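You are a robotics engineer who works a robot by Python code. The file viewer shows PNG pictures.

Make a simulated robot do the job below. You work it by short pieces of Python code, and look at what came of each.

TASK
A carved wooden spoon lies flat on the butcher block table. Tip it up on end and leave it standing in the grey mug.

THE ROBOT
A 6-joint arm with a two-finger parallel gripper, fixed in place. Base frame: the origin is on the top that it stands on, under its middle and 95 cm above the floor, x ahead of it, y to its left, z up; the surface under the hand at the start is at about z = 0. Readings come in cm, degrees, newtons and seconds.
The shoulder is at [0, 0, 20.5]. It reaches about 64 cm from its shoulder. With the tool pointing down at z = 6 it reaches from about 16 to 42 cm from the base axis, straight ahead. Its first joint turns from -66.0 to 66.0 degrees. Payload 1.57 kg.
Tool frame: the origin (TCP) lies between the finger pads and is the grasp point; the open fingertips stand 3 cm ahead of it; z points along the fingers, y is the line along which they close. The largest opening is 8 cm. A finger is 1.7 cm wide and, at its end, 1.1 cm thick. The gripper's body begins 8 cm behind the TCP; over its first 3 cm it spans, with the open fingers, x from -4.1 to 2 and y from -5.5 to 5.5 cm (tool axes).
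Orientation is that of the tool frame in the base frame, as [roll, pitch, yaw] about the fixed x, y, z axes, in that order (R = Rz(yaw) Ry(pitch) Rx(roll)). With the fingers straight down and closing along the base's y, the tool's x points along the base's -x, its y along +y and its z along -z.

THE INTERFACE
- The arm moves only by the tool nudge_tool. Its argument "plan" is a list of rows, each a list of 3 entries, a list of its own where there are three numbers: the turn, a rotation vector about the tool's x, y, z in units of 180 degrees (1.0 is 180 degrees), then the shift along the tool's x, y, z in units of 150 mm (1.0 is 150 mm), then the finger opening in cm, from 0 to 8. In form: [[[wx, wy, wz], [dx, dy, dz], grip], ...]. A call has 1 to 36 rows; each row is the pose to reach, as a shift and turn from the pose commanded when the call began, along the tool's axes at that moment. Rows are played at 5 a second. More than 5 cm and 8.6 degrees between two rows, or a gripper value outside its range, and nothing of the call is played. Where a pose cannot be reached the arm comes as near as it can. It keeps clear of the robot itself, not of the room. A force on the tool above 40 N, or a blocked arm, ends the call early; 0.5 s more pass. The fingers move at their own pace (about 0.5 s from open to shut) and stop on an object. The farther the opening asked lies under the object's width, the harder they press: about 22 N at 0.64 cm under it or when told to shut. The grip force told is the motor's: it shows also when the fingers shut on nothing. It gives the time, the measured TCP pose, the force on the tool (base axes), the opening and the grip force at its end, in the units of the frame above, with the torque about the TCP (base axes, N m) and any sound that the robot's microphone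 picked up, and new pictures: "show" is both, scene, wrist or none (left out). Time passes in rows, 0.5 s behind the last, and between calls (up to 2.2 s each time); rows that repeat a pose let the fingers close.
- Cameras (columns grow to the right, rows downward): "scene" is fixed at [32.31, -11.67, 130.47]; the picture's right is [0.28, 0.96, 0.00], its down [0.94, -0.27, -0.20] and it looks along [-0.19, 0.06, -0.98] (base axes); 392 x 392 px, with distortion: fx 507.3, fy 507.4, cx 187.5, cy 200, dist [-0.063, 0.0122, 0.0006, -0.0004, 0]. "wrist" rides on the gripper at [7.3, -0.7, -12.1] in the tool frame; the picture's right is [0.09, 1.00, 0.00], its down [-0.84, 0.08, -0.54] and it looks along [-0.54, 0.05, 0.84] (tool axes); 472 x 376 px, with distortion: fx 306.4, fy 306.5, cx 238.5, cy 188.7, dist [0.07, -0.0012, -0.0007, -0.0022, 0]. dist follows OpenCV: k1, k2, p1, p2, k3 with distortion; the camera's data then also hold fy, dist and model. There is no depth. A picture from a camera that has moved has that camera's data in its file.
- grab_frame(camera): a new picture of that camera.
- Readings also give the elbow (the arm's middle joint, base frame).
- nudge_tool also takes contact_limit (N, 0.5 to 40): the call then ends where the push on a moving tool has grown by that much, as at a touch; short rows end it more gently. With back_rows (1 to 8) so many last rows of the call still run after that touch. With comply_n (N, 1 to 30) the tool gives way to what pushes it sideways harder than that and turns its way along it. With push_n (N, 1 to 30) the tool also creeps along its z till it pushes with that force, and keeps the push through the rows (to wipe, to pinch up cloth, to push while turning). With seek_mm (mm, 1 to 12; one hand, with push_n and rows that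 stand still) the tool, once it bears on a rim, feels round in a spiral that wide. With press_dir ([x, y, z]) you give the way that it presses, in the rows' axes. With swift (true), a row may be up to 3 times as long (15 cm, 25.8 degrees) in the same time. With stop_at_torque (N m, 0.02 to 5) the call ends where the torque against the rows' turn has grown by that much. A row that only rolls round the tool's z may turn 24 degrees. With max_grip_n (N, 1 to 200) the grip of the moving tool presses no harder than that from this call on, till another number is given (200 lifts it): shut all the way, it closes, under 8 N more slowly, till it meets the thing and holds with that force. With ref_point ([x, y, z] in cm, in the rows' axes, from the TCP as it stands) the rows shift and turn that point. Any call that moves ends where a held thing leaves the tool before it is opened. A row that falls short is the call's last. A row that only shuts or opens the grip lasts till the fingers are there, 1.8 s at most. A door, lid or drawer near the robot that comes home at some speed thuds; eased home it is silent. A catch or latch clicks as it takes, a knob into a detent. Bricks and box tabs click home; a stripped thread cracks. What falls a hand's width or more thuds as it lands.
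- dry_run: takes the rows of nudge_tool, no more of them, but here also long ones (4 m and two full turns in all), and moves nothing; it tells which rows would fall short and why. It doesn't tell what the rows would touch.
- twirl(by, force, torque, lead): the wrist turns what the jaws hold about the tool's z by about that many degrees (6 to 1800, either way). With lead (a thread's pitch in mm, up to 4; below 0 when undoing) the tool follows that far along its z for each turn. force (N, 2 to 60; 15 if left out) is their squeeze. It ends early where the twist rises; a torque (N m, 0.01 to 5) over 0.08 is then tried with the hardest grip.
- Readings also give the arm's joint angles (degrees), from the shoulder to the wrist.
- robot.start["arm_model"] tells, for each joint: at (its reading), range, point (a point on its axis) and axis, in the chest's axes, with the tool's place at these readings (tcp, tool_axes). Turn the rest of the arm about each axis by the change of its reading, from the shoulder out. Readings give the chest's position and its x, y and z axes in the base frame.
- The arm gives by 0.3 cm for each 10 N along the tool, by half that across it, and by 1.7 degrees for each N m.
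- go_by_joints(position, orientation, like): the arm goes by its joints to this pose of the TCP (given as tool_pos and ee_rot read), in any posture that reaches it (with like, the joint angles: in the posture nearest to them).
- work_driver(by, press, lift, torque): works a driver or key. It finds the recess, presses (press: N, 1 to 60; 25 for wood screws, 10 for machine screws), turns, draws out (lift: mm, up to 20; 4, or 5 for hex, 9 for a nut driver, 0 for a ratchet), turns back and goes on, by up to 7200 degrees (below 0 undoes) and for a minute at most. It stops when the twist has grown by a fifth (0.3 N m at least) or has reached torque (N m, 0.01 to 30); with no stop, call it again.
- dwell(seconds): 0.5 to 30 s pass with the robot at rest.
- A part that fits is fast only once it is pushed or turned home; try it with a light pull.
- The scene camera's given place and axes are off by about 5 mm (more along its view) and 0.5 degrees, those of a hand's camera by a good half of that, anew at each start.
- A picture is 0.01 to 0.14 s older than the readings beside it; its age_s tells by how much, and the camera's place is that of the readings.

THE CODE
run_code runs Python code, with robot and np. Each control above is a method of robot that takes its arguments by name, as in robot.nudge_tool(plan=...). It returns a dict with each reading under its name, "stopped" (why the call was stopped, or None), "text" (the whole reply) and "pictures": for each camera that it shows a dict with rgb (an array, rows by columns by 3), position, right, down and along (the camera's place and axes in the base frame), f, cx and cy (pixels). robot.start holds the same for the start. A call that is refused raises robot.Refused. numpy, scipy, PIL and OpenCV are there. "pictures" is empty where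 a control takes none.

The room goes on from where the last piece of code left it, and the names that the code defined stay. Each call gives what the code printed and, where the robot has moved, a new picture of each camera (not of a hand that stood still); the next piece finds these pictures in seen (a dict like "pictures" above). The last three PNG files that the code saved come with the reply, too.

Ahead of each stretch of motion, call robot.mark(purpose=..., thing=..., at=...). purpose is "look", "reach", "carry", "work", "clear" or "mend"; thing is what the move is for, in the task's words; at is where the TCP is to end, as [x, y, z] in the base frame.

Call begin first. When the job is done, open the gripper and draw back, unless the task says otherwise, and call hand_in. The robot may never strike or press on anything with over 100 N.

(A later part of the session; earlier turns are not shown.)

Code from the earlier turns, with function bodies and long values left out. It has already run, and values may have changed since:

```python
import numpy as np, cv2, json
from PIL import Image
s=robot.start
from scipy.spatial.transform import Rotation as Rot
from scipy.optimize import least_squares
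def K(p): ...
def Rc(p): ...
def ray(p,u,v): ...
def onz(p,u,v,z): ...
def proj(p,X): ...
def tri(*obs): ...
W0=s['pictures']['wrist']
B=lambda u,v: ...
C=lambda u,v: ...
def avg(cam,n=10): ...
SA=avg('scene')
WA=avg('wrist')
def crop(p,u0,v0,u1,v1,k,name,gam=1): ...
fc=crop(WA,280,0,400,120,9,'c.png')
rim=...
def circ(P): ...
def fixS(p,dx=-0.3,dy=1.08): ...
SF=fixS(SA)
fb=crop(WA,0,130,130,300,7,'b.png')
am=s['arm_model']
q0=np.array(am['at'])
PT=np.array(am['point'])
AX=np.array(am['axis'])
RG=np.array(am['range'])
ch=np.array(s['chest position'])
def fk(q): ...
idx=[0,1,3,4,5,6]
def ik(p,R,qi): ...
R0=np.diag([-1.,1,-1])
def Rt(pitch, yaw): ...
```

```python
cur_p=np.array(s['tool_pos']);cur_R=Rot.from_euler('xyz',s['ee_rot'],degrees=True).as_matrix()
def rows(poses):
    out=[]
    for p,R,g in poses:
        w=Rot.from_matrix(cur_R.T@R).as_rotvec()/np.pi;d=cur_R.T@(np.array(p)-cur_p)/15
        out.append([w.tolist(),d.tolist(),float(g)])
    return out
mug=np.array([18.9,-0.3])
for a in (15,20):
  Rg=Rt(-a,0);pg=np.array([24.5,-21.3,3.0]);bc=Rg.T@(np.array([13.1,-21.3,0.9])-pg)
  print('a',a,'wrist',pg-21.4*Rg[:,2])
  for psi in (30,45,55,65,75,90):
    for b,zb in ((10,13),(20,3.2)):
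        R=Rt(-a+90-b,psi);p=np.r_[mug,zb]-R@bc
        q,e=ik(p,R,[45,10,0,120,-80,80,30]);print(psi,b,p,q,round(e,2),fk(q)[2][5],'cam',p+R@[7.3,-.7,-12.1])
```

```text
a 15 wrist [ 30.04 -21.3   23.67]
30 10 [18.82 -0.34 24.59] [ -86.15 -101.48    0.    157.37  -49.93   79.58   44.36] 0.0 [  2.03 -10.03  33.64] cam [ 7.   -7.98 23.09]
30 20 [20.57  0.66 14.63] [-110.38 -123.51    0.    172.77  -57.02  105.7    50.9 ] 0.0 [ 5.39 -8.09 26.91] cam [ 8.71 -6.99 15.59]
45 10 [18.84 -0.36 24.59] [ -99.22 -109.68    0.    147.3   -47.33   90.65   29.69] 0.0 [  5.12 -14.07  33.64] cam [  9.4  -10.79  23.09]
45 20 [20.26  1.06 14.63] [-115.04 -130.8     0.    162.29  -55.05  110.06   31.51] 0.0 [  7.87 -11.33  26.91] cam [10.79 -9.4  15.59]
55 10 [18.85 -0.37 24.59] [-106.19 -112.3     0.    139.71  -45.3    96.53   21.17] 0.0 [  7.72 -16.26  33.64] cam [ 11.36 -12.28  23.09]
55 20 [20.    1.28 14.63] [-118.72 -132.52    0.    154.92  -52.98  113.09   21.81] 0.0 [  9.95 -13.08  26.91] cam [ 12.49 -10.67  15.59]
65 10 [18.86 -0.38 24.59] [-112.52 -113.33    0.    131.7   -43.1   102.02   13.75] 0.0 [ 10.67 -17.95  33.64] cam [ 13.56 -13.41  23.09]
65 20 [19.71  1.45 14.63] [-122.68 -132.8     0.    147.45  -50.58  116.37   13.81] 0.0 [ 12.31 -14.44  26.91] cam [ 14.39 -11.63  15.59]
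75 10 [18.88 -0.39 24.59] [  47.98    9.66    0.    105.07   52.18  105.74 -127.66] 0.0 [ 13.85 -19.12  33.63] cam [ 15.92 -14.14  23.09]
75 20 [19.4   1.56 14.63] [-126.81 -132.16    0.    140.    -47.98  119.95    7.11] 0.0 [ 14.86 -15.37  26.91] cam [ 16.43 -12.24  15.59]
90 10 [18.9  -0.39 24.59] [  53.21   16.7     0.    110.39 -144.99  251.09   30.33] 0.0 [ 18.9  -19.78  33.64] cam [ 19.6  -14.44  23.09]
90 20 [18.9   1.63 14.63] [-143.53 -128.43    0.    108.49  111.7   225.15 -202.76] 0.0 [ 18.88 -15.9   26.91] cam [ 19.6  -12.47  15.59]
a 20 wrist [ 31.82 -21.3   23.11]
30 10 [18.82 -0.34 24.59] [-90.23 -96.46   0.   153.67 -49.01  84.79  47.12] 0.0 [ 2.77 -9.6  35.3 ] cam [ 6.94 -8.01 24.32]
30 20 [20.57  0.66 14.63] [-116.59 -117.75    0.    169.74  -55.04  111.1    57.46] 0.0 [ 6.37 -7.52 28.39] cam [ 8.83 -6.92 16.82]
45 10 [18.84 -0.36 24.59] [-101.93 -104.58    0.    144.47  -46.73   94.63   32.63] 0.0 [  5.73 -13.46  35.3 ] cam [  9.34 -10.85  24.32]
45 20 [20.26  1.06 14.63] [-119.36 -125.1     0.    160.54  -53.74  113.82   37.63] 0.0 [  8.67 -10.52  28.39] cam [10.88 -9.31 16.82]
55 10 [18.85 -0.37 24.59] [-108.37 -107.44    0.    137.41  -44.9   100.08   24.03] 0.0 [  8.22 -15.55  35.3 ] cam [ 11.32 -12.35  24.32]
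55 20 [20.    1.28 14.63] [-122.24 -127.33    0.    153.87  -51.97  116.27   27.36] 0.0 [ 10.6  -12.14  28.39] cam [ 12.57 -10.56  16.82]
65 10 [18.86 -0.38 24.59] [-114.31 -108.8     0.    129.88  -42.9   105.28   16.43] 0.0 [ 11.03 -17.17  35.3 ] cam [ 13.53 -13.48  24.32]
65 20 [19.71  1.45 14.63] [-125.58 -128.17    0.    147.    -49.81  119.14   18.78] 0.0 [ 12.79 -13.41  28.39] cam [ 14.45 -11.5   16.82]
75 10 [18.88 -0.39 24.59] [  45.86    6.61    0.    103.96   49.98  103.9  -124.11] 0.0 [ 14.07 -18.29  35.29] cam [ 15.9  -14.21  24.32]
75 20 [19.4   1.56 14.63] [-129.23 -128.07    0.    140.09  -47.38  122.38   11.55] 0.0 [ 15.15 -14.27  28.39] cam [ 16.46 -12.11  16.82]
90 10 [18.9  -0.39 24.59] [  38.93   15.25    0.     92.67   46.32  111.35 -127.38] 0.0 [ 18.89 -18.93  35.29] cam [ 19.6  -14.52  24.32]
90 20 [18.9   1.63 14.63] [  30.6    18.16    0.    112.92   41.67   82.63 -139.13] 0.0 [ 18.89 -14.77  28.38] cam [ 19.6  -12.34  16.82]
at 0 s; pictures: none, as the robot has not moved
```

```python
def ik(p,R,qi):
    def f(x):
        q=np.zeros(7);q[idx]=x;a,b,_=fk(q);return np.r_[a-p,20*Rot.from_matrix(b@R.T).as_rotvec()]
    r=least_squares(f,np.clip(np.array(qi,float)[idx],RG[idx,0]+.1,RG[idx,1]-.1),bounds=(RG[idx,0],RG[idx,1]));q=np.zeros(7);q[idx]=r.x;return q,np.linalg.norm(r.fun)
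for a in (15,20):
  Rg=Rt(-a,0);pg=np.array([24.5,-21.3,3.0]);bc=Rg.T@(np.array([13.1,-21.3,0.9])-pg)
  for psi in (45,55,65,75,90):
    for b,zb in ((10,13),(10,3.2),(20,3.2)):
        R=Rt(-a+90-b,psi);p=np.r_[mug,zb]-R@bc
        q,e=ik(p,R,[45,10,0,110,50,90,-125]);print(a,psi,b,p,q,round(e,2),fk(q)[2][5])
    p=p-6*R[:,2];q,e=ik(p,R,q);print('   retreat',q,round(e,2))
```

```text
15 45 10 [18.84 -0.36 24.59] [  62.31  -11.29    0.    127.55   60.06   93.15 -120.96] 0.0 [  5.11 -14.07  33.63]
15 45 10 [18.84 -0.36 14.79] [  63.12   14.17    0.    141.28   63.36   74.5  -155.8 ] 0.0 [  5.11 -14.07  23.83]
15 45 20 [20.26  1.06 14.63] [  48.03    1.52    0.    141.48   65.09   64.41 -138.2 ] 0.0 [  7.86 -11.33  26.9 ]
   retreat [  64.     -4.13    0.    133.7    51.6    80.8  -132.39] 0.04
15 55 10 [18.85 -0.37 24.59] [  57.64   -3.55    0.    120.38   57.41   96.93 -123.94] 0.0 [  7.72 -16.26  33.63]
15 55 10 [18.85 -0.37 14.79] [  57.85   18.38    0.    132.87   58.49   78.4  -153.09] 0.0 [  7.71 -16.25  23.83]
15 55 20 [20.    1.28 14.63] [  45.47    6.85    0.    134.76   59.58   69.08 -139.17] 0.0 [  9.94 -13.08  26.9 ]
   retreat [  59.12    3.15    0.    125.83   48.72   84.23 -134.5 ] 0.0
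15 65 10 [18.86 -0.38 24.59] [  52.84    3.37    0.    112.84   54.76  101.14 -126.04] 0.0 [ 10.66 -17.96  33.63]
15 65 10 [18.86 -0.38 14.79] [  52.72   22.57    0.    124.56   53.97   82.76 -151.03] 0.0 [ 10.65 -17.96  23.83]
15 65 20 [19.71  1.45 14.63] [  42.34   11.68    0.    128.03   54.53   73.76 -139.99] 0.0 [ 12.29 -14.44  26.9 ]
   retreat [  54.01    9.6     0.    117.69   45.78   88.2  -135.88] 0.0
15 75 10 [18.88 -0.39 24.59] [  47.98    9.66    0.    105.07   52.18  105.74 -127.66] 0.0 [ 13.85 -19.12  33.63]
15 75 10 [18.88 -0.39 14.79] [  47.66   26.7     0.    116.38   49.79   87.48 -149.58] 0.0 [ 13.84 -19.12  23.83]
15 75 20 [19.4   1.56 14.63] [  38.83   16.13    0.    121.37   49.87   78.51 -140.91] 0.0 [ 14.85 -15.37  26.9 ]
   retreat [  48.9    15.51    0.    109.44   42.89   92.64 -137.07] 0.0
15 90 10 [18.9  -0.39 24.59] [  40.59   18.25    0.     93.18   48.5   113.24 -129.71] 0.0 [ 18.89 -19.79  33.63]
15 90 10 [18.9  -0.39 14.79] [  40.12   32.77    0.    104.4    44.08   95.   -148.54] 0.0 [ 18.89 -19.79  23.83]
15 90 20 [18.9   1.63 14.63] [  33.11   22.24    0.    111.69   43.48   85.66 -142.77] 0.0 [ 18.89 -15.91  26.9 ]
   retreat [  41.24   23.66    0.     97.     38.7    99.91 -138.95] 0.0
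20 45 10 [18.84 -0.36 24.59] [  58.39  -14.52    0.    125.07   57.41   90.71 -114.35] 0.0 [  5.72 -13.46  35.29]
20 45 10 [18.84 -0.36 14.79] [  59.53    7.83    0.    141.07   62.07   71.59 -148.19] 0.0 [  5.72 -13.46  25.49]
20 45 20 [20.26  1.06 14.63] [  42.25   -3.42    0.    140.21   61.62   60.42 -128.15] 0.0 [  8.66 -10.53  28.38]
   retreat [  58.33   -9.62    0.    132.24   49.5    78.59 -123.27] 0.0
20 55 10 [18.85 -0.37 24.59] [  54.54   -6.74    0.    118.4    54.99   94.86 -118.48] 0.0 [  8.21 -15.55  35.29]
20 55 10 [18.85 -0.37 14.79] [  54.97   12.92    0.    133.1    57.19   75.57 -147.15] 0.0 [  8.21 -15.55  25.49]
20 55 20 [20.    1.28 14.63] [  40.83    2.24    0.    134.16   56.75   65.69 -131.15] 0.0 [ 10.59 -12.15  28.38]
   retreat [  54.44   -2.04    0.    125.04   46.81   82.18 -127.03] 0.0
20 65 10 [18.86 -0.38 24.59] [  50.31    0.25    0.    111.32   52.48   99.25 -121.59] 0.0 [ 11.02 -17.18  35.29]
20 65 10 [18.86 -0.38 14.79] [  50.34   17.68    0.    125.18   52.65   79.94 -146.34] 0.0 [ 11.02 -17.17  25.49]
20 65 20 [19.71  1.45 14.63] [  38.51    7.31    0.    128.01   52.13   70.67 -133.56] 0.0 [ 12.77 -13.41  28.38]
   retreat [  50.18    4.66    0.    117.56   44.01   86.17 -129.88] 0.0
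20 75 10 [18.88 -0.39 24.59] [  45.86    6.61    0.    103.96   49.98  103.9  -124.11] 0.0 [ 14.07 -18.29  35.29]
20 75 10 [18.88 -0.39 14.79] [  45.65   22.19    0.    117.36   48.44   84.61 -145.9 ] 0.0 [ 14.07 -18.29  25.49]
20 75 20 [19.4   1.56 14.63] [  35.62   11.93    0.    121.87   47.77   75.52 -135.75] 0.0 [ 15.14 -14.28  28.38]
   retreat [  45.7    10.73    0.    109.93   41.2    90.5  -132.29] 0.0
20 90 10 [18.9  -0.39 24.59] [  38.93   15.25    0.     92.67   46.32  111.35 -127.38] 0.0 [ 18.89 -18.93  35.29]
20 90 10 [18.9  -0.39 14.79] [  38.54   28.58    0.    105.92   42.67   91.98 -146.07] 0.0 [ 18.89 -18.92  25.49]
20 90 20 [18.9   1.63 14.63] [  30.6    18.16    0.    112.92   41.67   82.63 -139.13] 0.0 [ 18.89 -14.77  28.38]
   retreat [  38.74   18.96    0.     98.42   37.06   97.48 -135.69] 0.0
at 0 s; pictures: none, as the robot has not moved
```

```python
from scipy.spatial.transform import Slerp
def ease(t): return 0.5-0.5*np.cos(np.pi*t)
cur_g=8.0
def line(p,R,g,n):
    sl=Slerp([0,1],Rot.from_matrix([cur_R,R]));out=[]
    for i in range(1,n+1):
        t=min(1,ease(i/n));out.append((cur_p+(np.array(p)-cur_p)*t,sl(t).as_matrix(),cur_g+(g-cur_g)*t))
    return out
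def play(poses,**kw):
    global cur_p,cur_R,cur_g
    r=robot.nudge_tool(plan=rows(poses),**kw);print(r['text'])
    if r['stopped']:
        cur_p=np.array(r['tool_pos']);cur_R=Rot.from_euler('xyz',r['ee_rot'],degrees=True).as_matrix()
    else: cur_p,cur_R=np.array(poses[-1][0],float),poses[-1][1]
    cur_g=poses[-1][2]
    print('cmd',cur_p,Rot.from_matrix(cur_R).as_euler('xyz',degrees=True))
    return r
P=line([21.3,-15.5,21.0],Rt(-15,0),4.5,6)
print(robot.dry_run(plan=rows(P))['text'])
robot.mark(purpose='reach',thing='carved wooden spoon',at=[24.0,-21.3,3.2])
r=play(P)
```

```text
every row is in reach
time_s: 2.1
tool_pos: [21.27, -15.36, 20.97]
ee_rot: [-179.9, -15.1, 179.8]
force: [-0.1, -0.7, -0.5]
wrist_torque: [-0.03, 0.03, -0.02]
opening: 4.42
grasp_force: 0.1
joint angles: [22.1, 23.7, 0.0, 70.8, -5.7, 99.6, -22.2]
elbow: [10.45, -4.21, 40.52]
joints allow a turn about the tool's z of: [190.0, -150.0]
chest position: [0.08, -0.14, 20.52]
chest axes: [[1.0, 0.0, 0.0], [0.0, 1.0, 0.0], [0.0, 0.0, 1.0]]
cmd [ 21.3 -15.5  21. ] [180. -15. 180.]
at 2 s; pictures: scene, wrist
```

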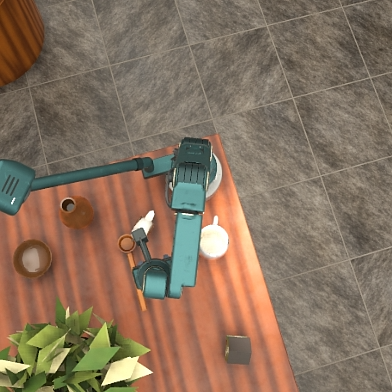

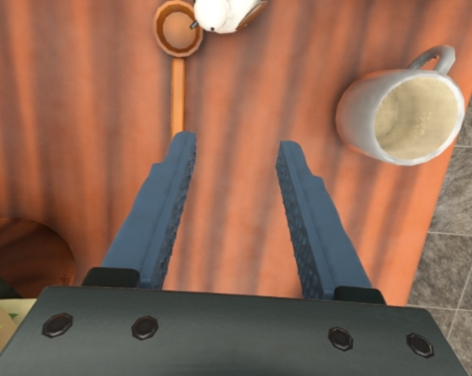

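```python
W1=avg('wrist');S1=fixS(avg('scene'))
print({k:v for k,v in W1.items() if k!='rgb'})
f1=crop(W1,140,0,280,140,8,'a.png')
f2=crop(W1,325,35,472,175,7,'b.png')
f3=crop(S1,100,190,240,330,8,'c.png')
```

```text
{'position': array([ 17.42, -15.92,  34.41]), 'right': array([-0.09,  1.  ,  0.03]), 'down': array([0.95, 0.07, 0.3 ]), 'along': array([ 0.3 ,  0.05, -0.95]), 'f': 306.4, 'cx': 238.5, 'cy': 188.7, 'fy': 306.5, 'dist': array([ 0.07, -0.  , -0.  , -0.  ,  0.  ]), 'model': 'radial', 'age_s': 0.039}
at 2 s; pictures: a.png, b.png, c.png
```

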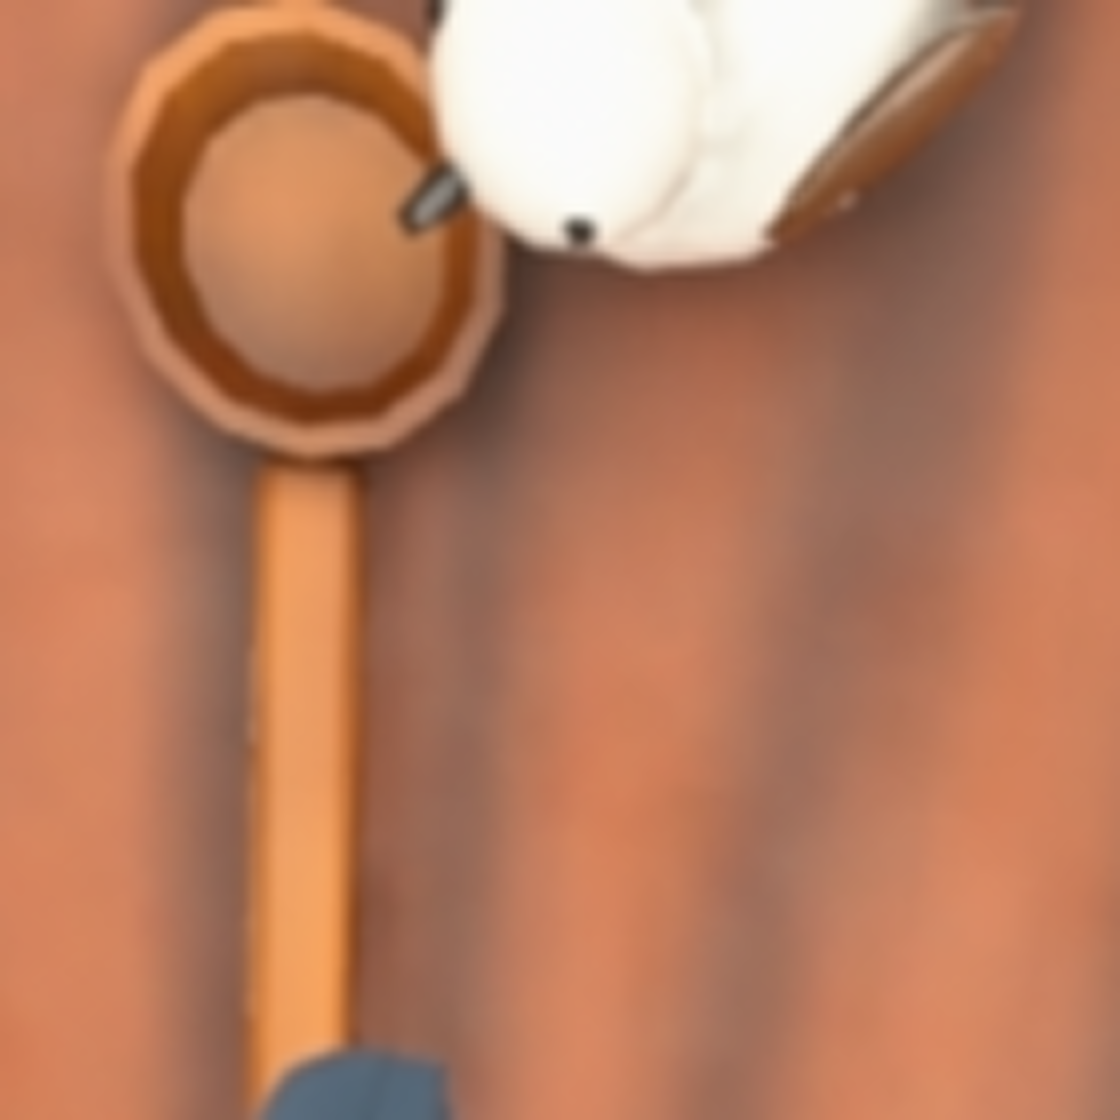

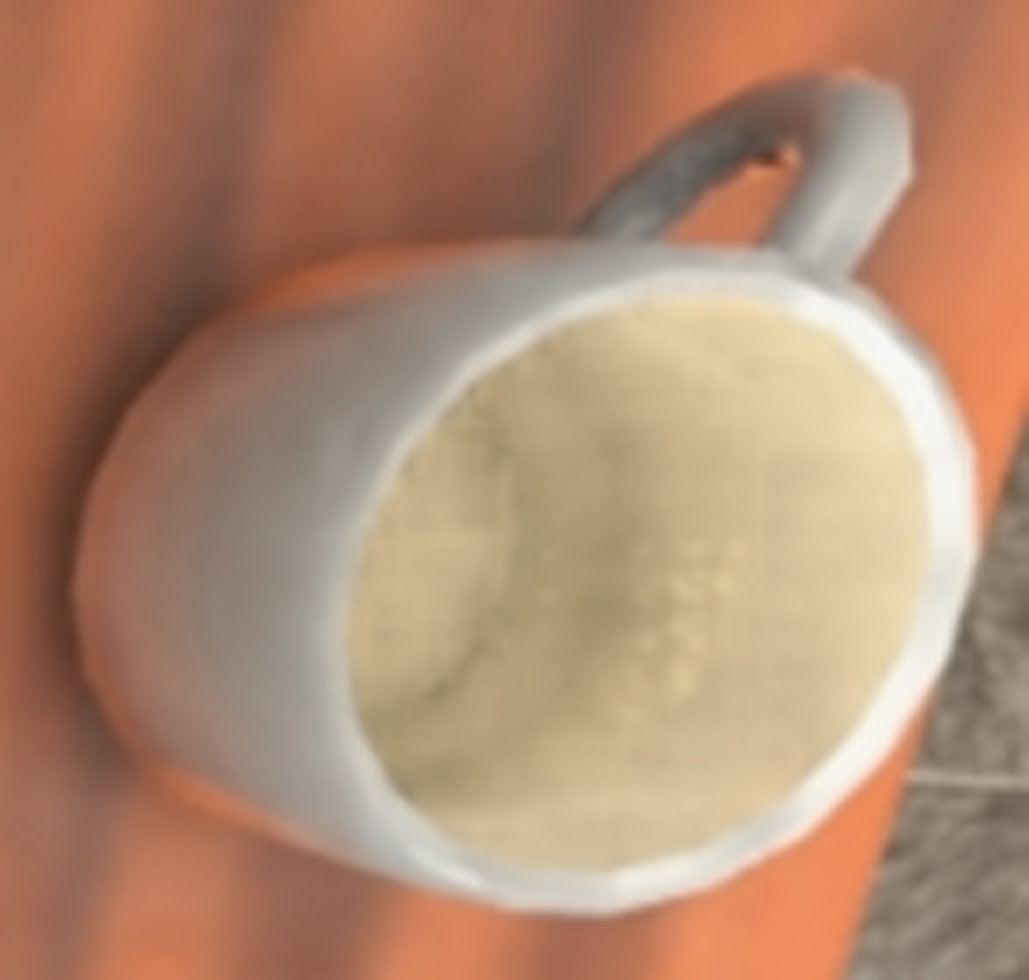

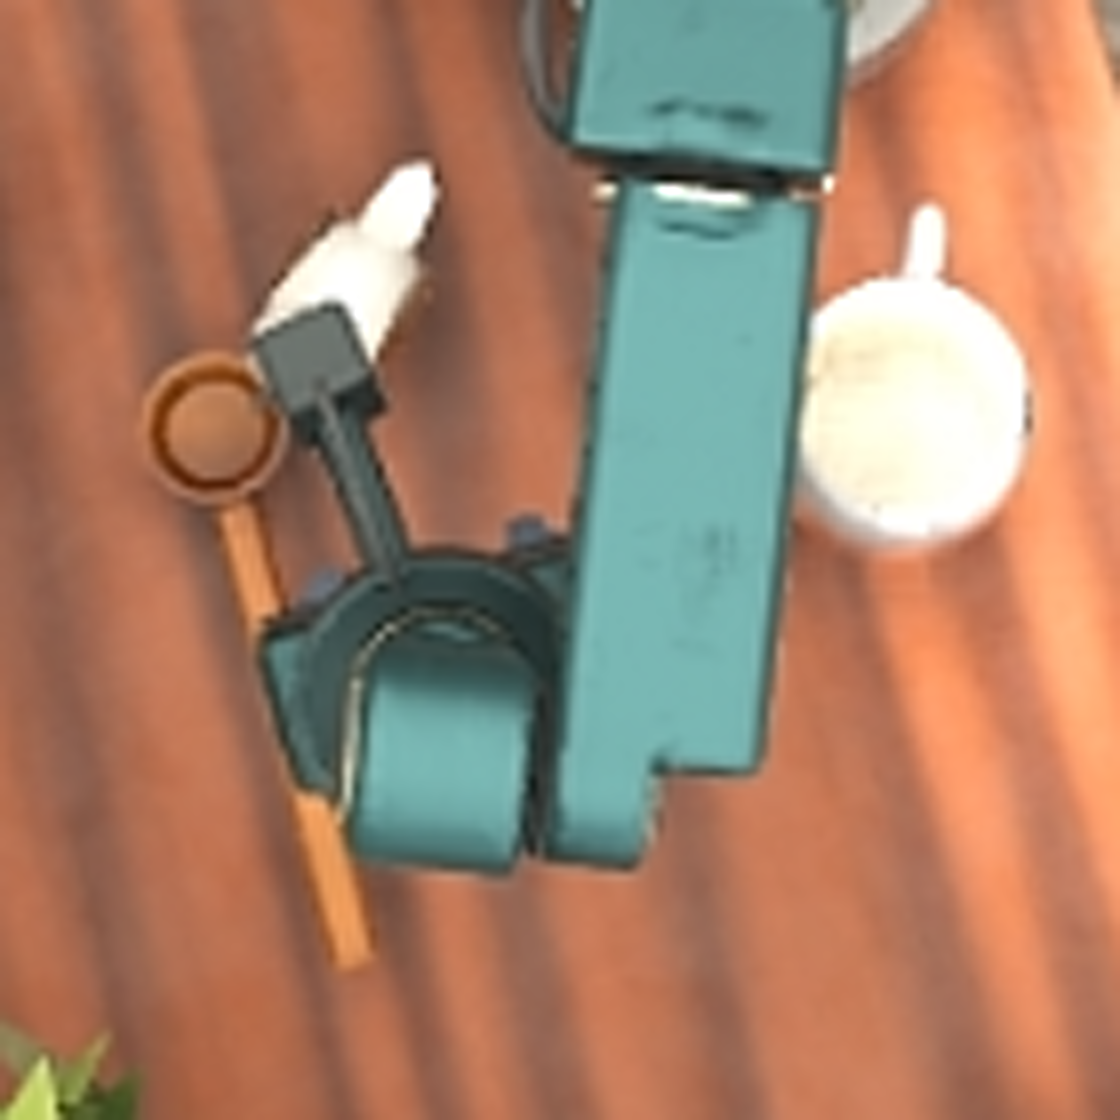

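```python
fc=lambda u,v:(280+(u+.5)/9-.5,(v+.5)/9-.5)
rim2=[(345,620),(358,540),(398,460),(470,385),(560,325),(660,295),(750,297),(835,335),(895,405),(926,490),(928,580),(890,675),(815,765),(720,838),(620,870),(530,870),(455,838),(390,775),(355,705)]
for z in (6,7,7.5,8,8.5,9,10):
    print(z,circ([onz(WA,*fc(*uv),z) for uv in rim]),circ([onz(W1,*f2(*uv),z) for uv in rim2]))
print('handle',tri((WA,*fc(815,245)),(W1,*f2(805,265))))
print('edge',[onz(W1,*f2(*uv),0) for uv in [(1025,420),(930,710),(850,975)]])
for z in (1,2,3): print('mug low',z,circ([onz(W1,*f2(*uv),z) for uv in [(290,275),(210,325),(130,420),(85,520),(75,600),(90,690),(140,765),(220,820)]]))
bo=[(105,185),(140,70),(215,10),(335,0),(505,270),(465,385),(385,445),(305,458),(215,428),(140,335)]
for z in (1,1.5,2,2.5,3): print('bowl',z,circ([onz(W1,*f1(*uv),z) for uv in bo]))
bi=[(182,215),(200,150),(255,103),(320,95),(385,125),(445,260),(425,330),(370,380),(305,388),(240,355),(195,290)]
for z in (0.2,.5,1): print('bowl floor',z,circ([onz(W1,*f1(*uv),z) for uv in bi]))
fd=lambda u,v:(110+(u+.5)/8-.5,(v+.5)/8-.5)
for z in (0,.5,1,1.5,2):
    print(z,'W1',[onz(W1,*f1(*uv),z)[:2] for uv in [(257,490),(365,490),(247,1030),(355,1030)]])
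    print(z,'W0',[onz(WA,*fd(*uv),z)[:2] for uv in [(240,50),(348,50),(318,1000),(407,1000)]])
fa=lambda u,v:(105+(u+.5)/10-.5,200+(v+.5)/10-.5)
print('eye',tri((SF,*fa(338,387)),(W1,*f1(580,231))),'head',tri((SF,*fa(320,340)),(W1,*f1(568,100))))
print('beak',[onz(W1,*f1(405,222),z) for z in (4,5,6,7,8)])
print('tip',onz(S1,*f3(355,968),.7),'bowl',onz(S1,*f3(215,428),1.5))
```

```text
6 (array([19.13,  0.33]), np.float64(3.5595101919010848), np.float64(0.02484942547269686)) (array([18.63,  0.89]), np.float64(3.606367153357007), np.float64(0.03494211907930239))
7 (array([18.94, -0.01]), np.float64(3.4555221640921947), np.float64(0.024123470886876396)) (array([18.58,  0.29]), np.float64(3.479427091640887), np.float64(0.03371219584525458))
7.5 (array([18.85, -0.18]), np.float64(3.4035281501876185), np.float64(0.02376049359396473)) (array([18.56, -0.  ]), np.float64(3.415957060782747), np.float64(0.03309723422823053))
8 (array([18.75, -0.36]), np.float64(3.3515341362831763), np.float64(0.023397516301052947)) (array([18.54, -0.3 ]), np.float64(3.3524870299246925), np.float64(0.032482272611206155))
8.5 (array([18.66, -0.53]), np.float64(3.2995401223786818), np.float64(0.023034539008141747)) (array([18.52, -0.59]), np.float64(3.28901699906649), np.float64(0.03186731099418217))
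9 (array([18.57, -0.7 ]), np.float64(3.247546108474269), np.float64(0.022671561715230482)) (array([18.5 , -0.89]), np.float64(3.2255469682084237), np.float64(0.031252349377158685))
10 (array([18.38, -1.05]), np.float64(3.1435580806651773), np.float64(0.021945607129408223)) (array([18.46, -1.48]), np.float64(3.0986069064922717), np.float64(0.030022426143110653))
handle (array([14.87,  0.85,  7.7 ]), [np.float64(0.07796775155101456), np.float64(0.07796775155101424)])
edge [array([15.98,  9.5 ,  0.  ]), array([20.3 ,  9.51,  0.  ]), array([24.62,  9.58,  0.  ])]
mug low 1 (array([18.59, -0.29]), np.float64(4.302037280750978), np.float64(0.023765906104731793))
mug low 2 (array([18.56, -0.76]), np.float64(4.173272321732202), np.float64(0.023054565006129964))
mug low 3 (array([18.52, -1.22]), np.float64(4.044507362716373), np.float64(0.022343223907508238))
bowl 1 (array([ 12.39, -21.33]), np.float64(2.403338426606202), np.float64(0.02942213665820099))
bowl 1.5 (array([ 12.46, -21.25]), np.float64(2.3673710751153103), np.float64(0.028981817342754086))
bowl 2 (array([ 12.54, -21.17]), np.float64(2.3314037236246383), np.float64(0.028541498027306617))
bowl 2.5 (array([ 12.61, -21.08]), np.float64(2.295436372134011), np.float64(0.028101178711858802))
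bowl 3 (array([ 12.69, -21.  ]), np.float64(2.2594690206434556), np.float64(0.027660859396411143))
bowl floor 0.2 (array([ 12.37, -21.37]), np.float64(1.5897121758965145), np.float64(0.01013868388614159))
bowl floor 0.5 (array([ 12.41, -21.32]), np.float64(1.57577140849606), np.float64(0.01004977405960433))
bowl floor 1 (array([ 12.49, -21.24]), np.float64(1.552536796162077), np.float64(0.009901591015375645))
0 W1 [array([ 15.17, -22.07]), array([ 15.03, -20.72]), array([ 21.94, -22.14]), array([ 21.81, -20.68])]
0 W0 [array([ 15.81, -22.17]), array([ 15.65, -20.71]), array([ 29.47, -22.21]), array([ 29.31, -20.71])]
0.5 W1 [array([ 15.2 , -21.99]), array([ 15.07, -20.65]), array([ 21.88, -22.05]), array([ 21.75, -20.61])]
0.5 W0 [array([ 15.77, -22.04]), array([ 15.61, -20.59]), array([ 29.26, -22.08]), array([ 29.11, -20.6 ])]
1 W1 [array([ 15.23, -21.9 ]), array([ 15.1 , -20.58]), array([ 21.81, -21.95]), array([ 21.68, -20.54])]
1 W0 [array([ 15.74, -21.91]), array([ 15.57, -20.48]), array([ 29.05, -21.94]), array([ 28.9 , -20.48])]
1.5 W1 [array([ 15.27, -21.81]), array([ 15.13, -20.51]), array([ 21.75, -21.86]), array([ 21.62, -20.47])]
1.5 W0 [array([ 15.7 , -21.78]), array([ 15.54, -20.36]), array([ 28.84, -21.81]), array([ 28.7 , -20.37])]
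2 W1 [array([ 15.3 , -21.72]), array([ 15.17, -20.44]), array([ 21.68, -21.77]), array([ 21.56, -20.4 ])]
2 W0 [array([ 15.66, -21.64]), array([ 15.5 , -20.25]), array([ 28.64, -21.68]), array([ 28.49, -20.25])]
eye (array([ 15.26, -17.07,  19.37]), [np.float64(0.31899135562842024), np.float64(0.31899135562841974)]) head (array([ 13.73, -17.4 ,  15.7 ]), [np.float64(0.17381141047358287), np.float64(0.1738114104735855)])
beak [array([ 12.62, -19.78,   4.  ]), array([ 12.78, -19.66,   5.  ]), array([ 12.93, -19.53,   6.  ]), array([ 13.09, -19.4 ,   7.  ]), array([ 13.25, -19.28,   8.  ])]
tip [ 30.7  -21.57   0.7 ] bowl [ 13.18 -21.4    1.5 ]
at 2 s; pictures: none, as the robot has not moved
```

```python
P=line([24.0,-21.3,7.5],Rt(-15,0),3.6,8)
print(robot.dry_run(plan=rows(P))['text'])
robot.mark(purpose='reach',thing='carved wooden spoon',at=[24.0,-21.3,3.25])
r=play(P)
W2=avg('wrist');S2=fixS(avg('scene'),dx=-1.0,dy=1.2)
print({k:v for k,v in W2.items() if k!='rgb'})
g1=crop(W2,130,0,340,300,4,'a.png')
g2=crop(S2,70,190,240,360,7,'b.png')
```

```text
every row is in reach
time_s: 4.4
tool_pos: [24.17, -21.24, 7.33]
ee_rot: [179.7, -15.1, -179.7]
force: [0.1, 0.3, 0.8]
wrist_torque: [-0.01, -0.03, -0.01]
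opening: 3.54
grasp_force: 0.2
joint angles: [29.4, 46.0, 0.0, 72.0, -7.4, 75.5, -26.9]
elbow: [15.56, -8.55, 34.59]
joints allow a turn about the tool's z of: [190.0, -140.0]
chest position: [0.08, -0.14, 20.52]
chest axes: [[1.0, 0.0, 0.0], [0.0, 1.0, 0.0], [0.0, 0.0, 1.0]]
cmd [ 24.  -21.3   7.5] [180. -15. 180.]
{'position': array([ 20.14, -21.95,  20.94]), 'right': array([-0.09,  1.  ,  0.03]), 'down': array([0.95, 0.08, 0.31]), 'along': array([ 0.3 ,  0.06, -0.95]), 'f': 306.4, 'cx': 238.5, 'cy': 188.7, 'fy': 306.5, 'dist': array([ 0.07, -0.  , -0.  , -0.  ,  0.  ]), 'model': 'radial', 'age_s': 0.02}
at 4 s; pictures: scene, wrist, a.png, b.png
```

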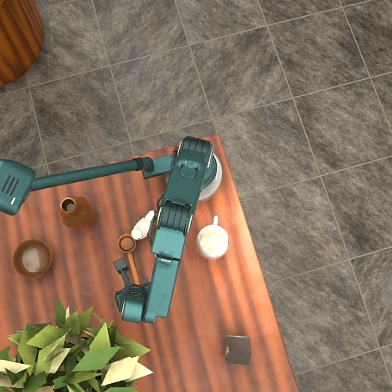

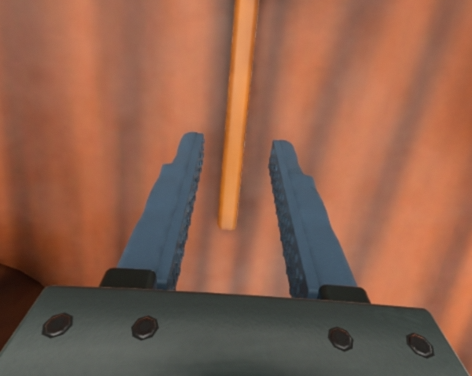

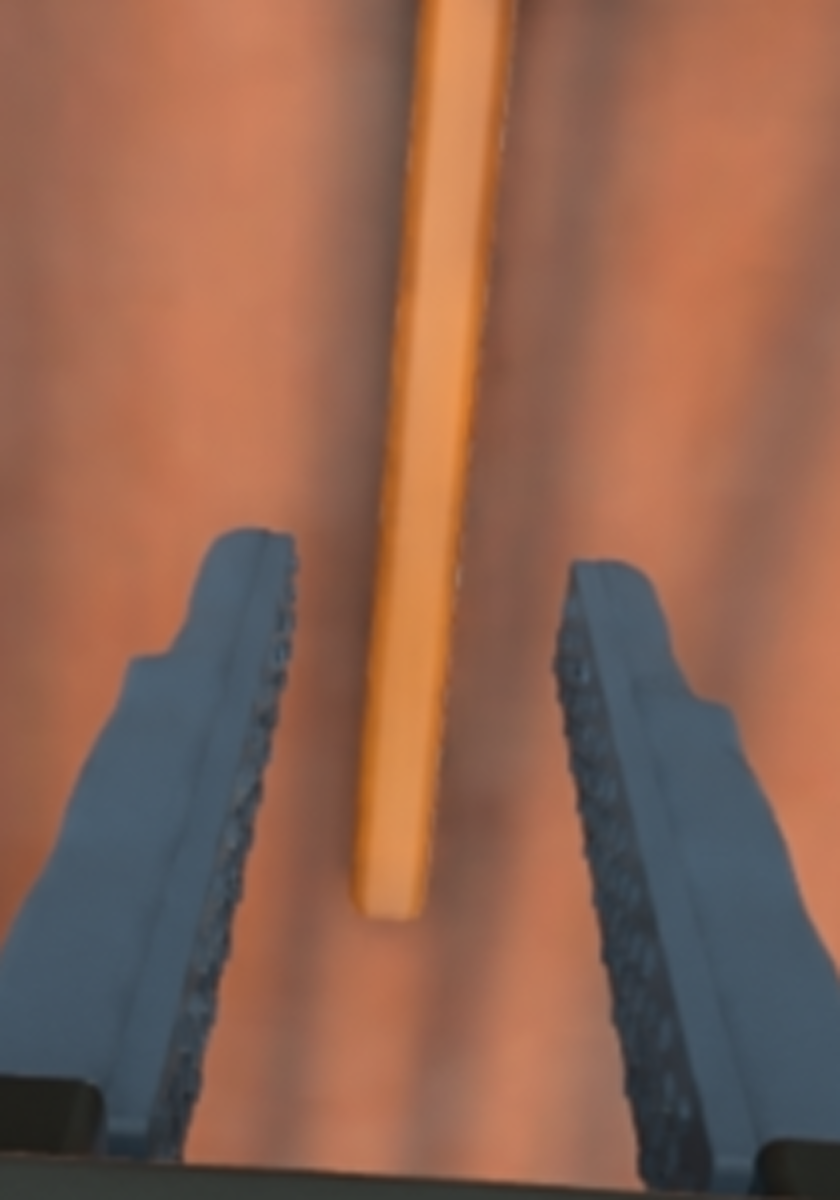

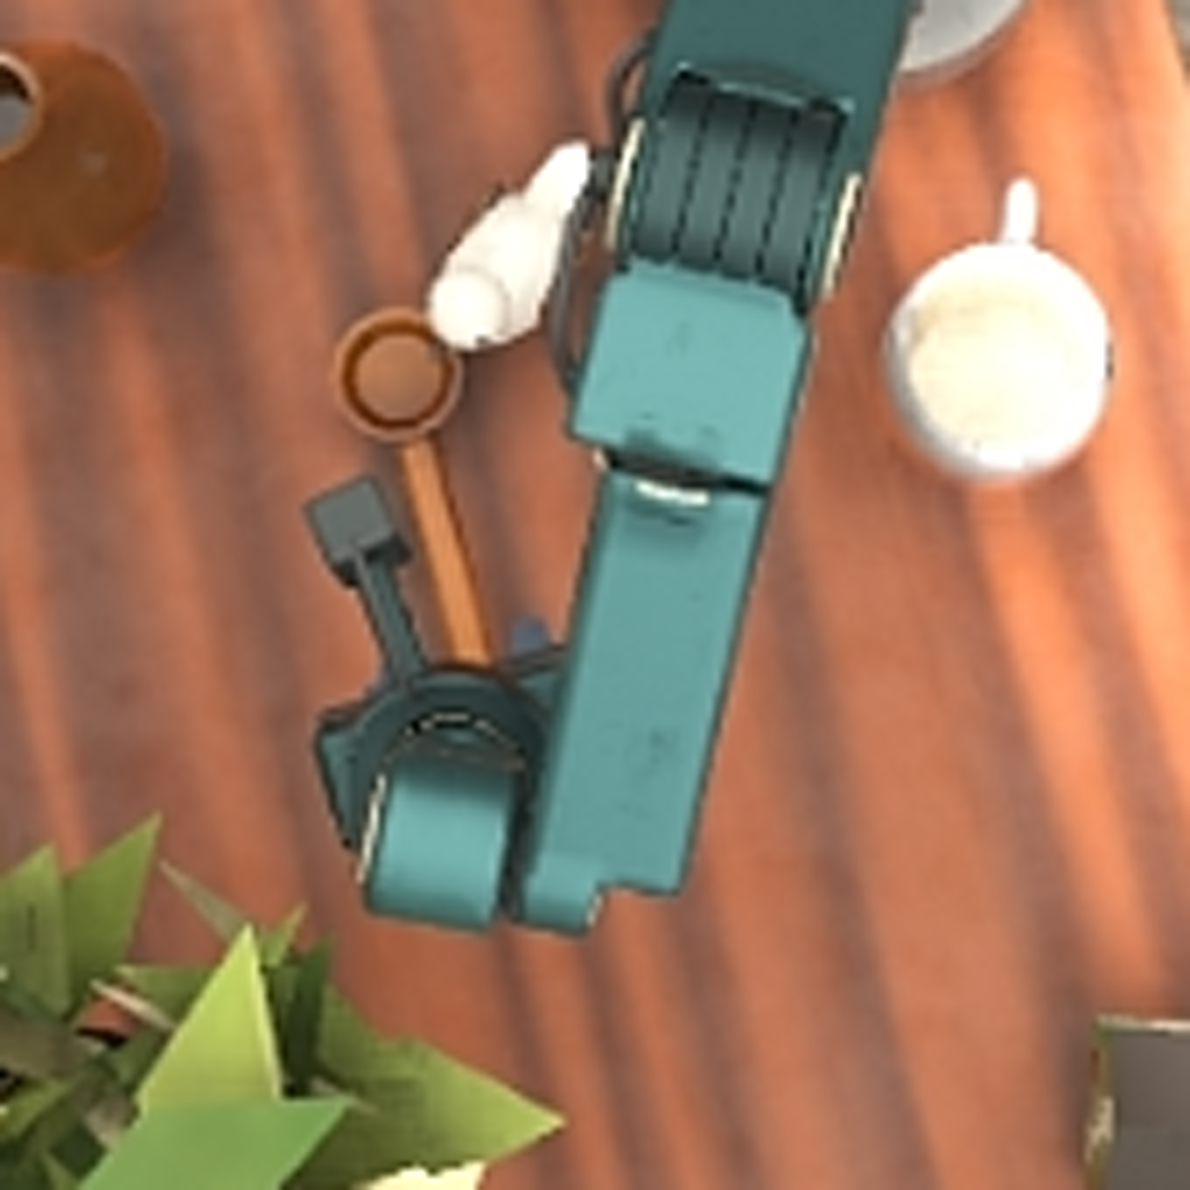

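```python
for z in (0,.5,1,1.5):
    print(z,[onz(W2,*g1(*uv),z)[:2] for uv in [(418,20),(516,20),(381,500),(467,500),(354,870),(431,870),(390,920)]])
Rm=Rot.from_euler('xyz',r['ee_rot'],degrees=True).as_matrix();pm=np.array(r['tool_pos'])
for y in(-1.77,1.77):
    for x in (.85,.6,-.85):
        uv=proj(W2,pm+Rm@[x,y,3])[0];print(x,y,(uv-[130,0]+.5)*4-.5)
```

```text
0 [array([ 15.46, -22.02]), array([ 15.31, -20.58]), array([ 22.37, -22.05]), array([ 22.24, -20.61]), array([ 29.1 , -22.02]), array([ 28.98, -20.6 ]), array([ 30.05, -21.27])]
0.5 [array([ 15.57, -22.02]), array([ 15.43, -20.62]), array([ 22.31, -22.05]), array([ 22.19, -20.65]), array([ 28.88, -22.02]), array([ 28.77, -20.63]), array([ 29.81, -21.29])]
1 [array([ 15.68, -22.02]), array([ 15.54, -20.65]), array([ 22.26, -22.04]), array([ 22.14, -20.68]), array([ 28.67, -22.02]), array([ 28.56, -20.67]), array([ 29.58, -21.31])]
1.5 [array([ 15.79, -22.02]), array([ 15.66, -20.68]), array([ 22.21, -22.04]), array([ 22.09, -20.71]), array([ 28.45, -22.01]), array([ 28.35, -20.7 ]), array([ 29.34, -21.32])]
0.85 -1.77 [302.87 547.25]
0.6 -1.77 [302.29 564.82]
-0.85 -1.77 [299.04 661.  ]
0.85 1.77 [569.14 570.33]
0.6 1.77 [566.3  587.49]
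-0.85 1.77 [550.82 681.52]
at 4 s; pictures: none, as the robot has not moved
```

```python
P=line([23.9,-21.36,3.35],Rt(-15,0),2.8,6)
r=play(P,contact_limit=4)
```

```text
time_s: 6.7
tool_pos: [23.98, -21.16, 4.48]
ee_rot: [-179.8, -15.4, -179.8]
force: [-0.3, 0.5, 1.3]
wrist_torque: [-0.02, 0.03, 0.01]
opening: 2.84
grasp_force: 0.0
joint angles: [29.0, 48.8, 0.0, 76.1, -8.2, 68.7, -25.3]
elbow: [16.24, -8.7, 33.74]
joints allow a turn about the tool's z of: [190.0, -140.0]
chest position: [0.08, -0.14, 20.52]
chest axes: [[1.0, 0.0, 0.0], [0.0, 1.0, 0.0], [0.0, 0.0, 1.0]]
stopped in row 6: the force on the tool changed by as much as was asked; the commanded pose now lies on the row's line, as far along as the tool got
cmd [ 23.98 -21.16   4.48] [-179.8  -15.4 -179.8]
at 7 s; pictures: scene, wrist
```

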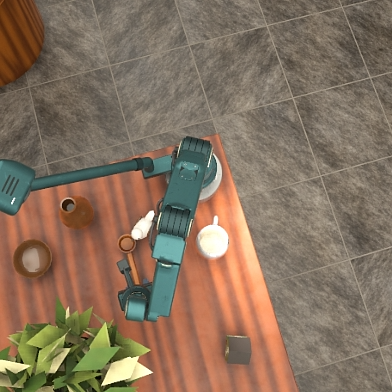

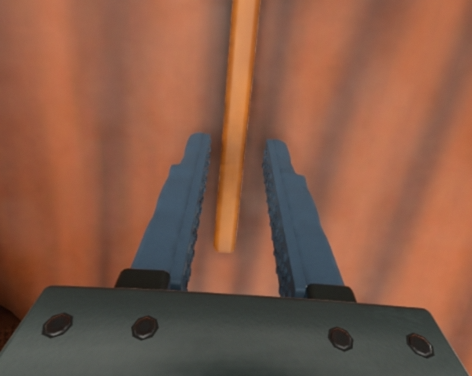

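```python
W3=avg('wrist');S3=fixS(avg('scene'),dx=-1.0,dy=1.2)
print({k:v for k,v in W3.items() if k!='rgb'})
g1=crop(W3,130,0,340,300,4,'a.png')
g2=crop(S3,70,190,240,360,7,'b.png')
def ortho(p,z,xs,ys):
    X,Y=np.meshgrid(xs,ys,indexing='ij');uv=proj(p,np.c_[X.ravel(),Y.ravel(),np.full(X.size,z)]).reshape(*X.shape,2).astype(np.float32)
    return cv2.remap(p['rgb'].astype(np.float32),uv[...,0],uv[...,1],cv2.INTER_CUBIC)
def ncc(a,b):
    f=lambda x:(lambda g:cv2.GaussianBlur(g,(0,0),1.5)-cv2.GaussianBlur(g,(0,0),12))(np.log(x.sum(2)+10))
    a=f(a);b=f(b);return float((a*b).sum()/np.sqrt((a*a).sum()*(b*b).sum()))
zs=np.arange(-2,3,.1)
for nm,(A,Bp) in dict(a=(WA,W3),b=(WA,W2),c=(W1,W3),d=(W1,W2)).items():
    for ys in (np.arange(-19,-10,.05),np.arange(-33,-24,.05)):
        xs=np.arange(16.8,21.2,.05)
        v=[ncc(ortho(A,z,xs,ys),ortho(Bp,z,xs,ys)) for z in zs];print(nm,ys[0],round(zs[np.argmax(v)],2),max(v))
```

```text
{'position': array([ 19.98, -21.72,  18.06]), 'right': array([-0.09,  1.  ,  0.02]), 'down': array([0.95, 0.08, 0.3 ]), 'along': array([ 0.3 ,  0.05, -0.95]), 'f': 306.4, 'cx': 238.5, 'cy': 188.7, 'fy': 306.5, 'dist': array([ 0.07, -0.  , -0.  , -0.  ,  0.  ]), 'model': 'radial', 'age_s': 0.02}
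code14:10: RuntimeWarning: invalid value encountered in log
  f=lambda x:(lambda g:cv2.GaussianBlur(g,(0,0),1.5)-cv2.GaussianBlur(g,(0,0),12))(np.log(x.sum(2)+10))
a -19.0 1.1 0.9516113996505737
a -33.0 -0.7 0.8762558698654175
b -19.0 -0.3 0.9722771644592285
b -33.0 1.1 0.9434952139854431
c -19.0 1.1 0.9684586524963379
c -33.0 -0.7 0.9195167422294617
d -19.0 -0.3 0.9819893836975098
d -33.0 1.1 0.9715904593467712
at 7 s; pictures: a.png, b.png
```

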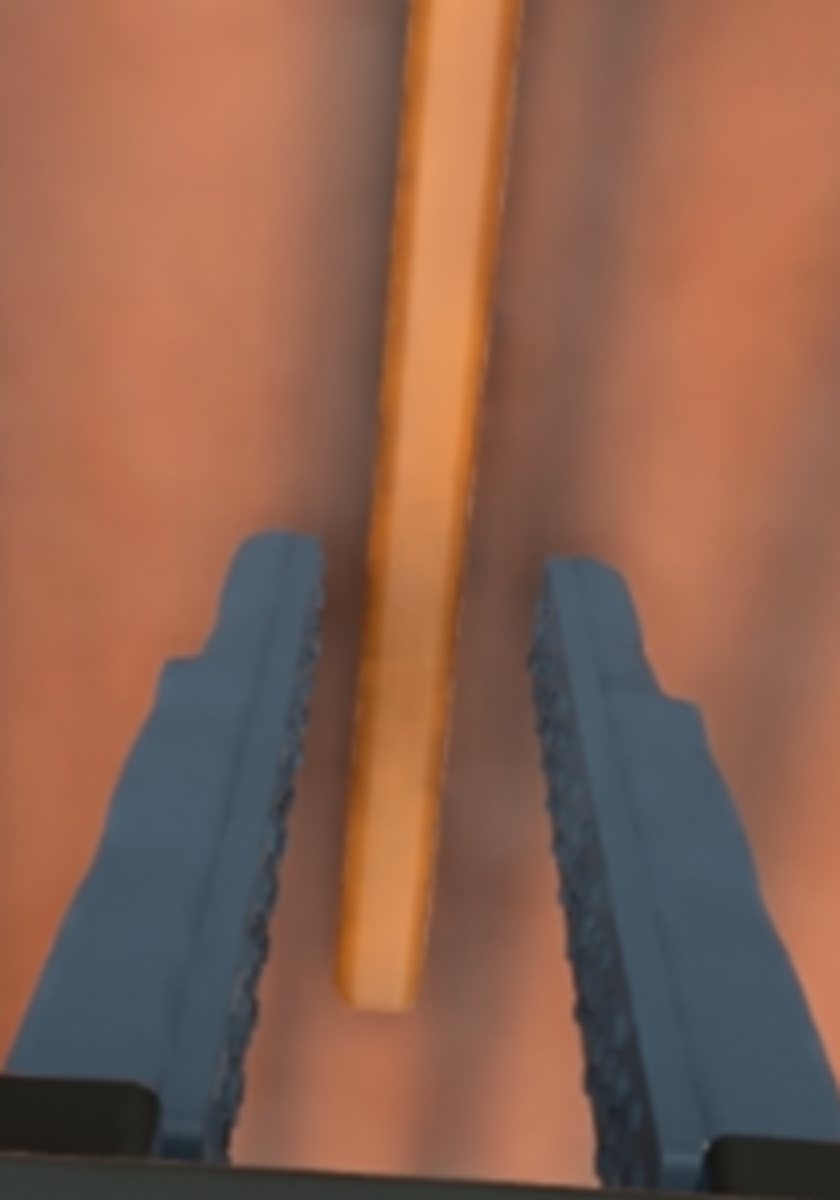

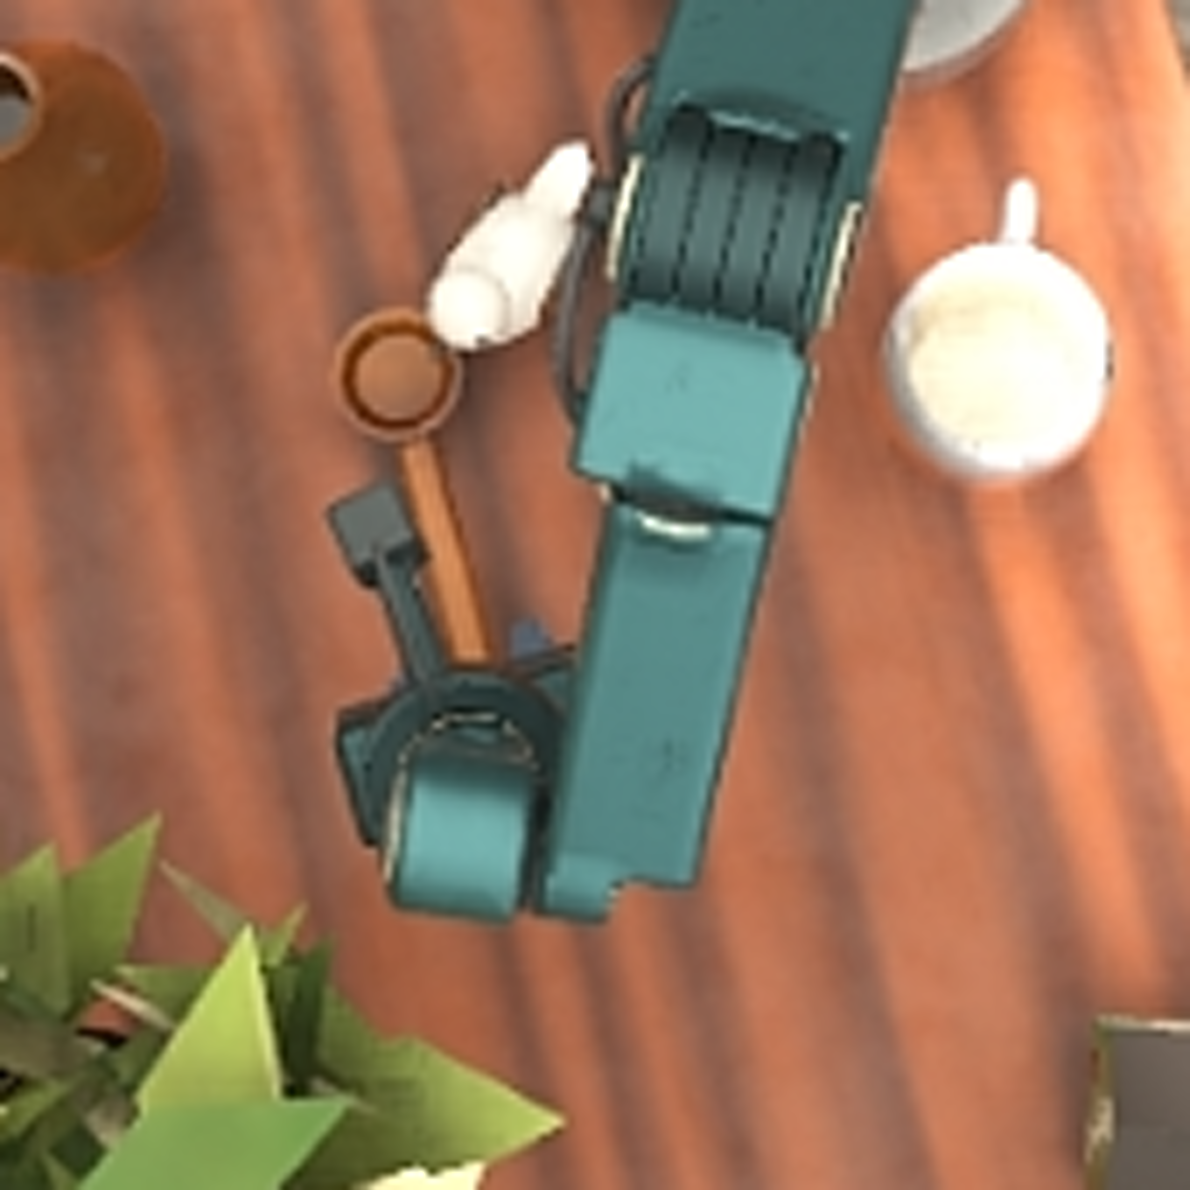

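```python
from scipy.optimize import minimize
def pert(p,rv,t=(0,0,0)):
    p=dict(p);R=Rot.from_rotvec(np.radians(rv)).as_matrix()
    for k in('right','down','along'):p[k]=R@np.array(p[k])
    p['position']=p['position']+np.array(t);return p
def hp(x):
    g=np.log(np.clip(x.sum(2),0,None)+10);return cv2.GaussianBlur(g,(0,0),1.5)-cv2.GaussianBlur(g,(0,0),8)
xs=np.arange(16.8,21.2,.06)
for nm,(A,Bp) in dict(a=(WA,W3),b=(WA,W2),c=(W1,W3),d=(W1,W2)).items():
    def cost(v):
        c=0
        for ys in (np.arange(-19,-10,.06),np.arange(-32,-24,.06)):
            a=hp(ortho(A,v[0],xs,ys));b=hp(ortho(pert(Bp,[v[1],0,v[2]],[0,v[3],0]),v[0],xs,ys));c-=(a*b).sum()/np.sqrt((a*a).sum()*(b*b).sum())
        return c
    o=minimize(cost,[.3,0,0,0],method='Nelder-Mead',options=dict(initial_simplex=np.r_[[[.3,0,0,0]],np.eye(4)*.3+[.3,0,0,0]],xatol=.01,fatol=1e-5));print(nm,o.x,o.fun)
for z in (0,.5,1,1.5,2):
    a=[onz(W3,*g1(*uv),z)[:2] for uv in [(409,20),(522,20),(374,500),(473,500),(337,960),(425,960),(380,1011)]]
    print(z,a,a[1][1]-a[0][1],a[3][1]-a[2][1])
```

```text
a [-0.03  0.33 -0.56 -0.02] -1.850537896156311
b [-0.06  0.68  0.1  -0.22] -1.8932716846466064
c [-0.08 -0.7  -0.24  0.32] -1.9165701866149902
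d [-0.15  0.05  0.01  0.  ] -1.9394285678863525
0 [array([ 15.86, -22.06]), array([ 15.72, -20.62]), array([ 21.82, -22.06]), array([ 21.69, -20.64]), array([ 29.19, -22.08]), array([ 29.07, -20.66]), array([ 30.06, -21.31])] 1.433295058624914 1.4239166494823472
0.5 [array([ 15.97, -22.05]), array([ 15.83, -20.65]), array([ 21.77, -22.05]), array([ 21.64, -20.67]), array([ 28.94, -22.07]), array([ 28.82, -20.69]), array([ 29.78, -21.32])] 1.3936135785965433 1.3844948153327827
1 [array([ 16.09, -22.04]), array([ 15.95, -20.68]), array([ 21.72, -22.04]), array([ 21.59, -20.7 ]), array([ 28.68, -22.06]), array([ 28.57, -20.72]), array([ 29.5 , -21.33])] 1.3539320985681655 1.3450729811832112
1.5 [array([ 16.2 , -22.03]), array([ 16.07, -20.71]), array([ 21.67, -22.03]), array([ 21.55, -20.73]), array([ 28.43, -22.05]), array([ 28.32, -20.75]), array([ 29.22, -21.35])] 1.3142506185397913 1.3056511470336467
2 [array([ 16.31, -22.02]), array([ 16.19, -20.75]), array([ 21.62, -22.02]), array([ 21.5 , -20.76]), array([ 28.17, -22.04]), array([ 28.07, -20.78]), array([ 28.94, -21.36])] 1.2745691385114135 1.2662293128840822
at 7 s; pictures: none, as the robot has not moved
```

```python
cur_p=np.array([23.93,-21.34,4.48]);cur_R=Rt(-15,0);cur_g=2.8
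robot.mark(purpose='reach',thing='carved wooden spoon',at=[23.9,-21.4,3.25])
P=line([23.9,-21.4,3.25],Rt(-15,0),2.8,5)
r=play(P,contact_limit=7)
```

```text
time_s: 7.9
tool_pos: [24.02, -21.25, 4.38]
ee_rot: [-179.8, -15.3, -179.8]
force: [0.6, 0.9, 2.7]
wrist_torque: [0.01, -0.02, 0.0]
opening: 2.84
grasp_force: 0.0
joint angles: [29.1, 49.0, 0.0, 75.7, -8.2, 68.9, -25.5]
elbow: [16.18, -8.84, 33.49]
joints allow a turn about the tool's z of: [190.0, -140.0]
chest position: [0.08, -0.14, 20.52]
chest axes: [[1.0, 0.0, 0.0], [0.0, 1.0, 0.0], [0.0, 0.0, 1.0]]
stopped in row 3: the force on the tool changed by as much as was asked; the commanded pose now lies on the row's line, as far along as the tool got
cmd [ 24.02 -21.25   4.38] [-179.8  -15.3 -179.8]
at 8 s; pictures: scene, wrist
```

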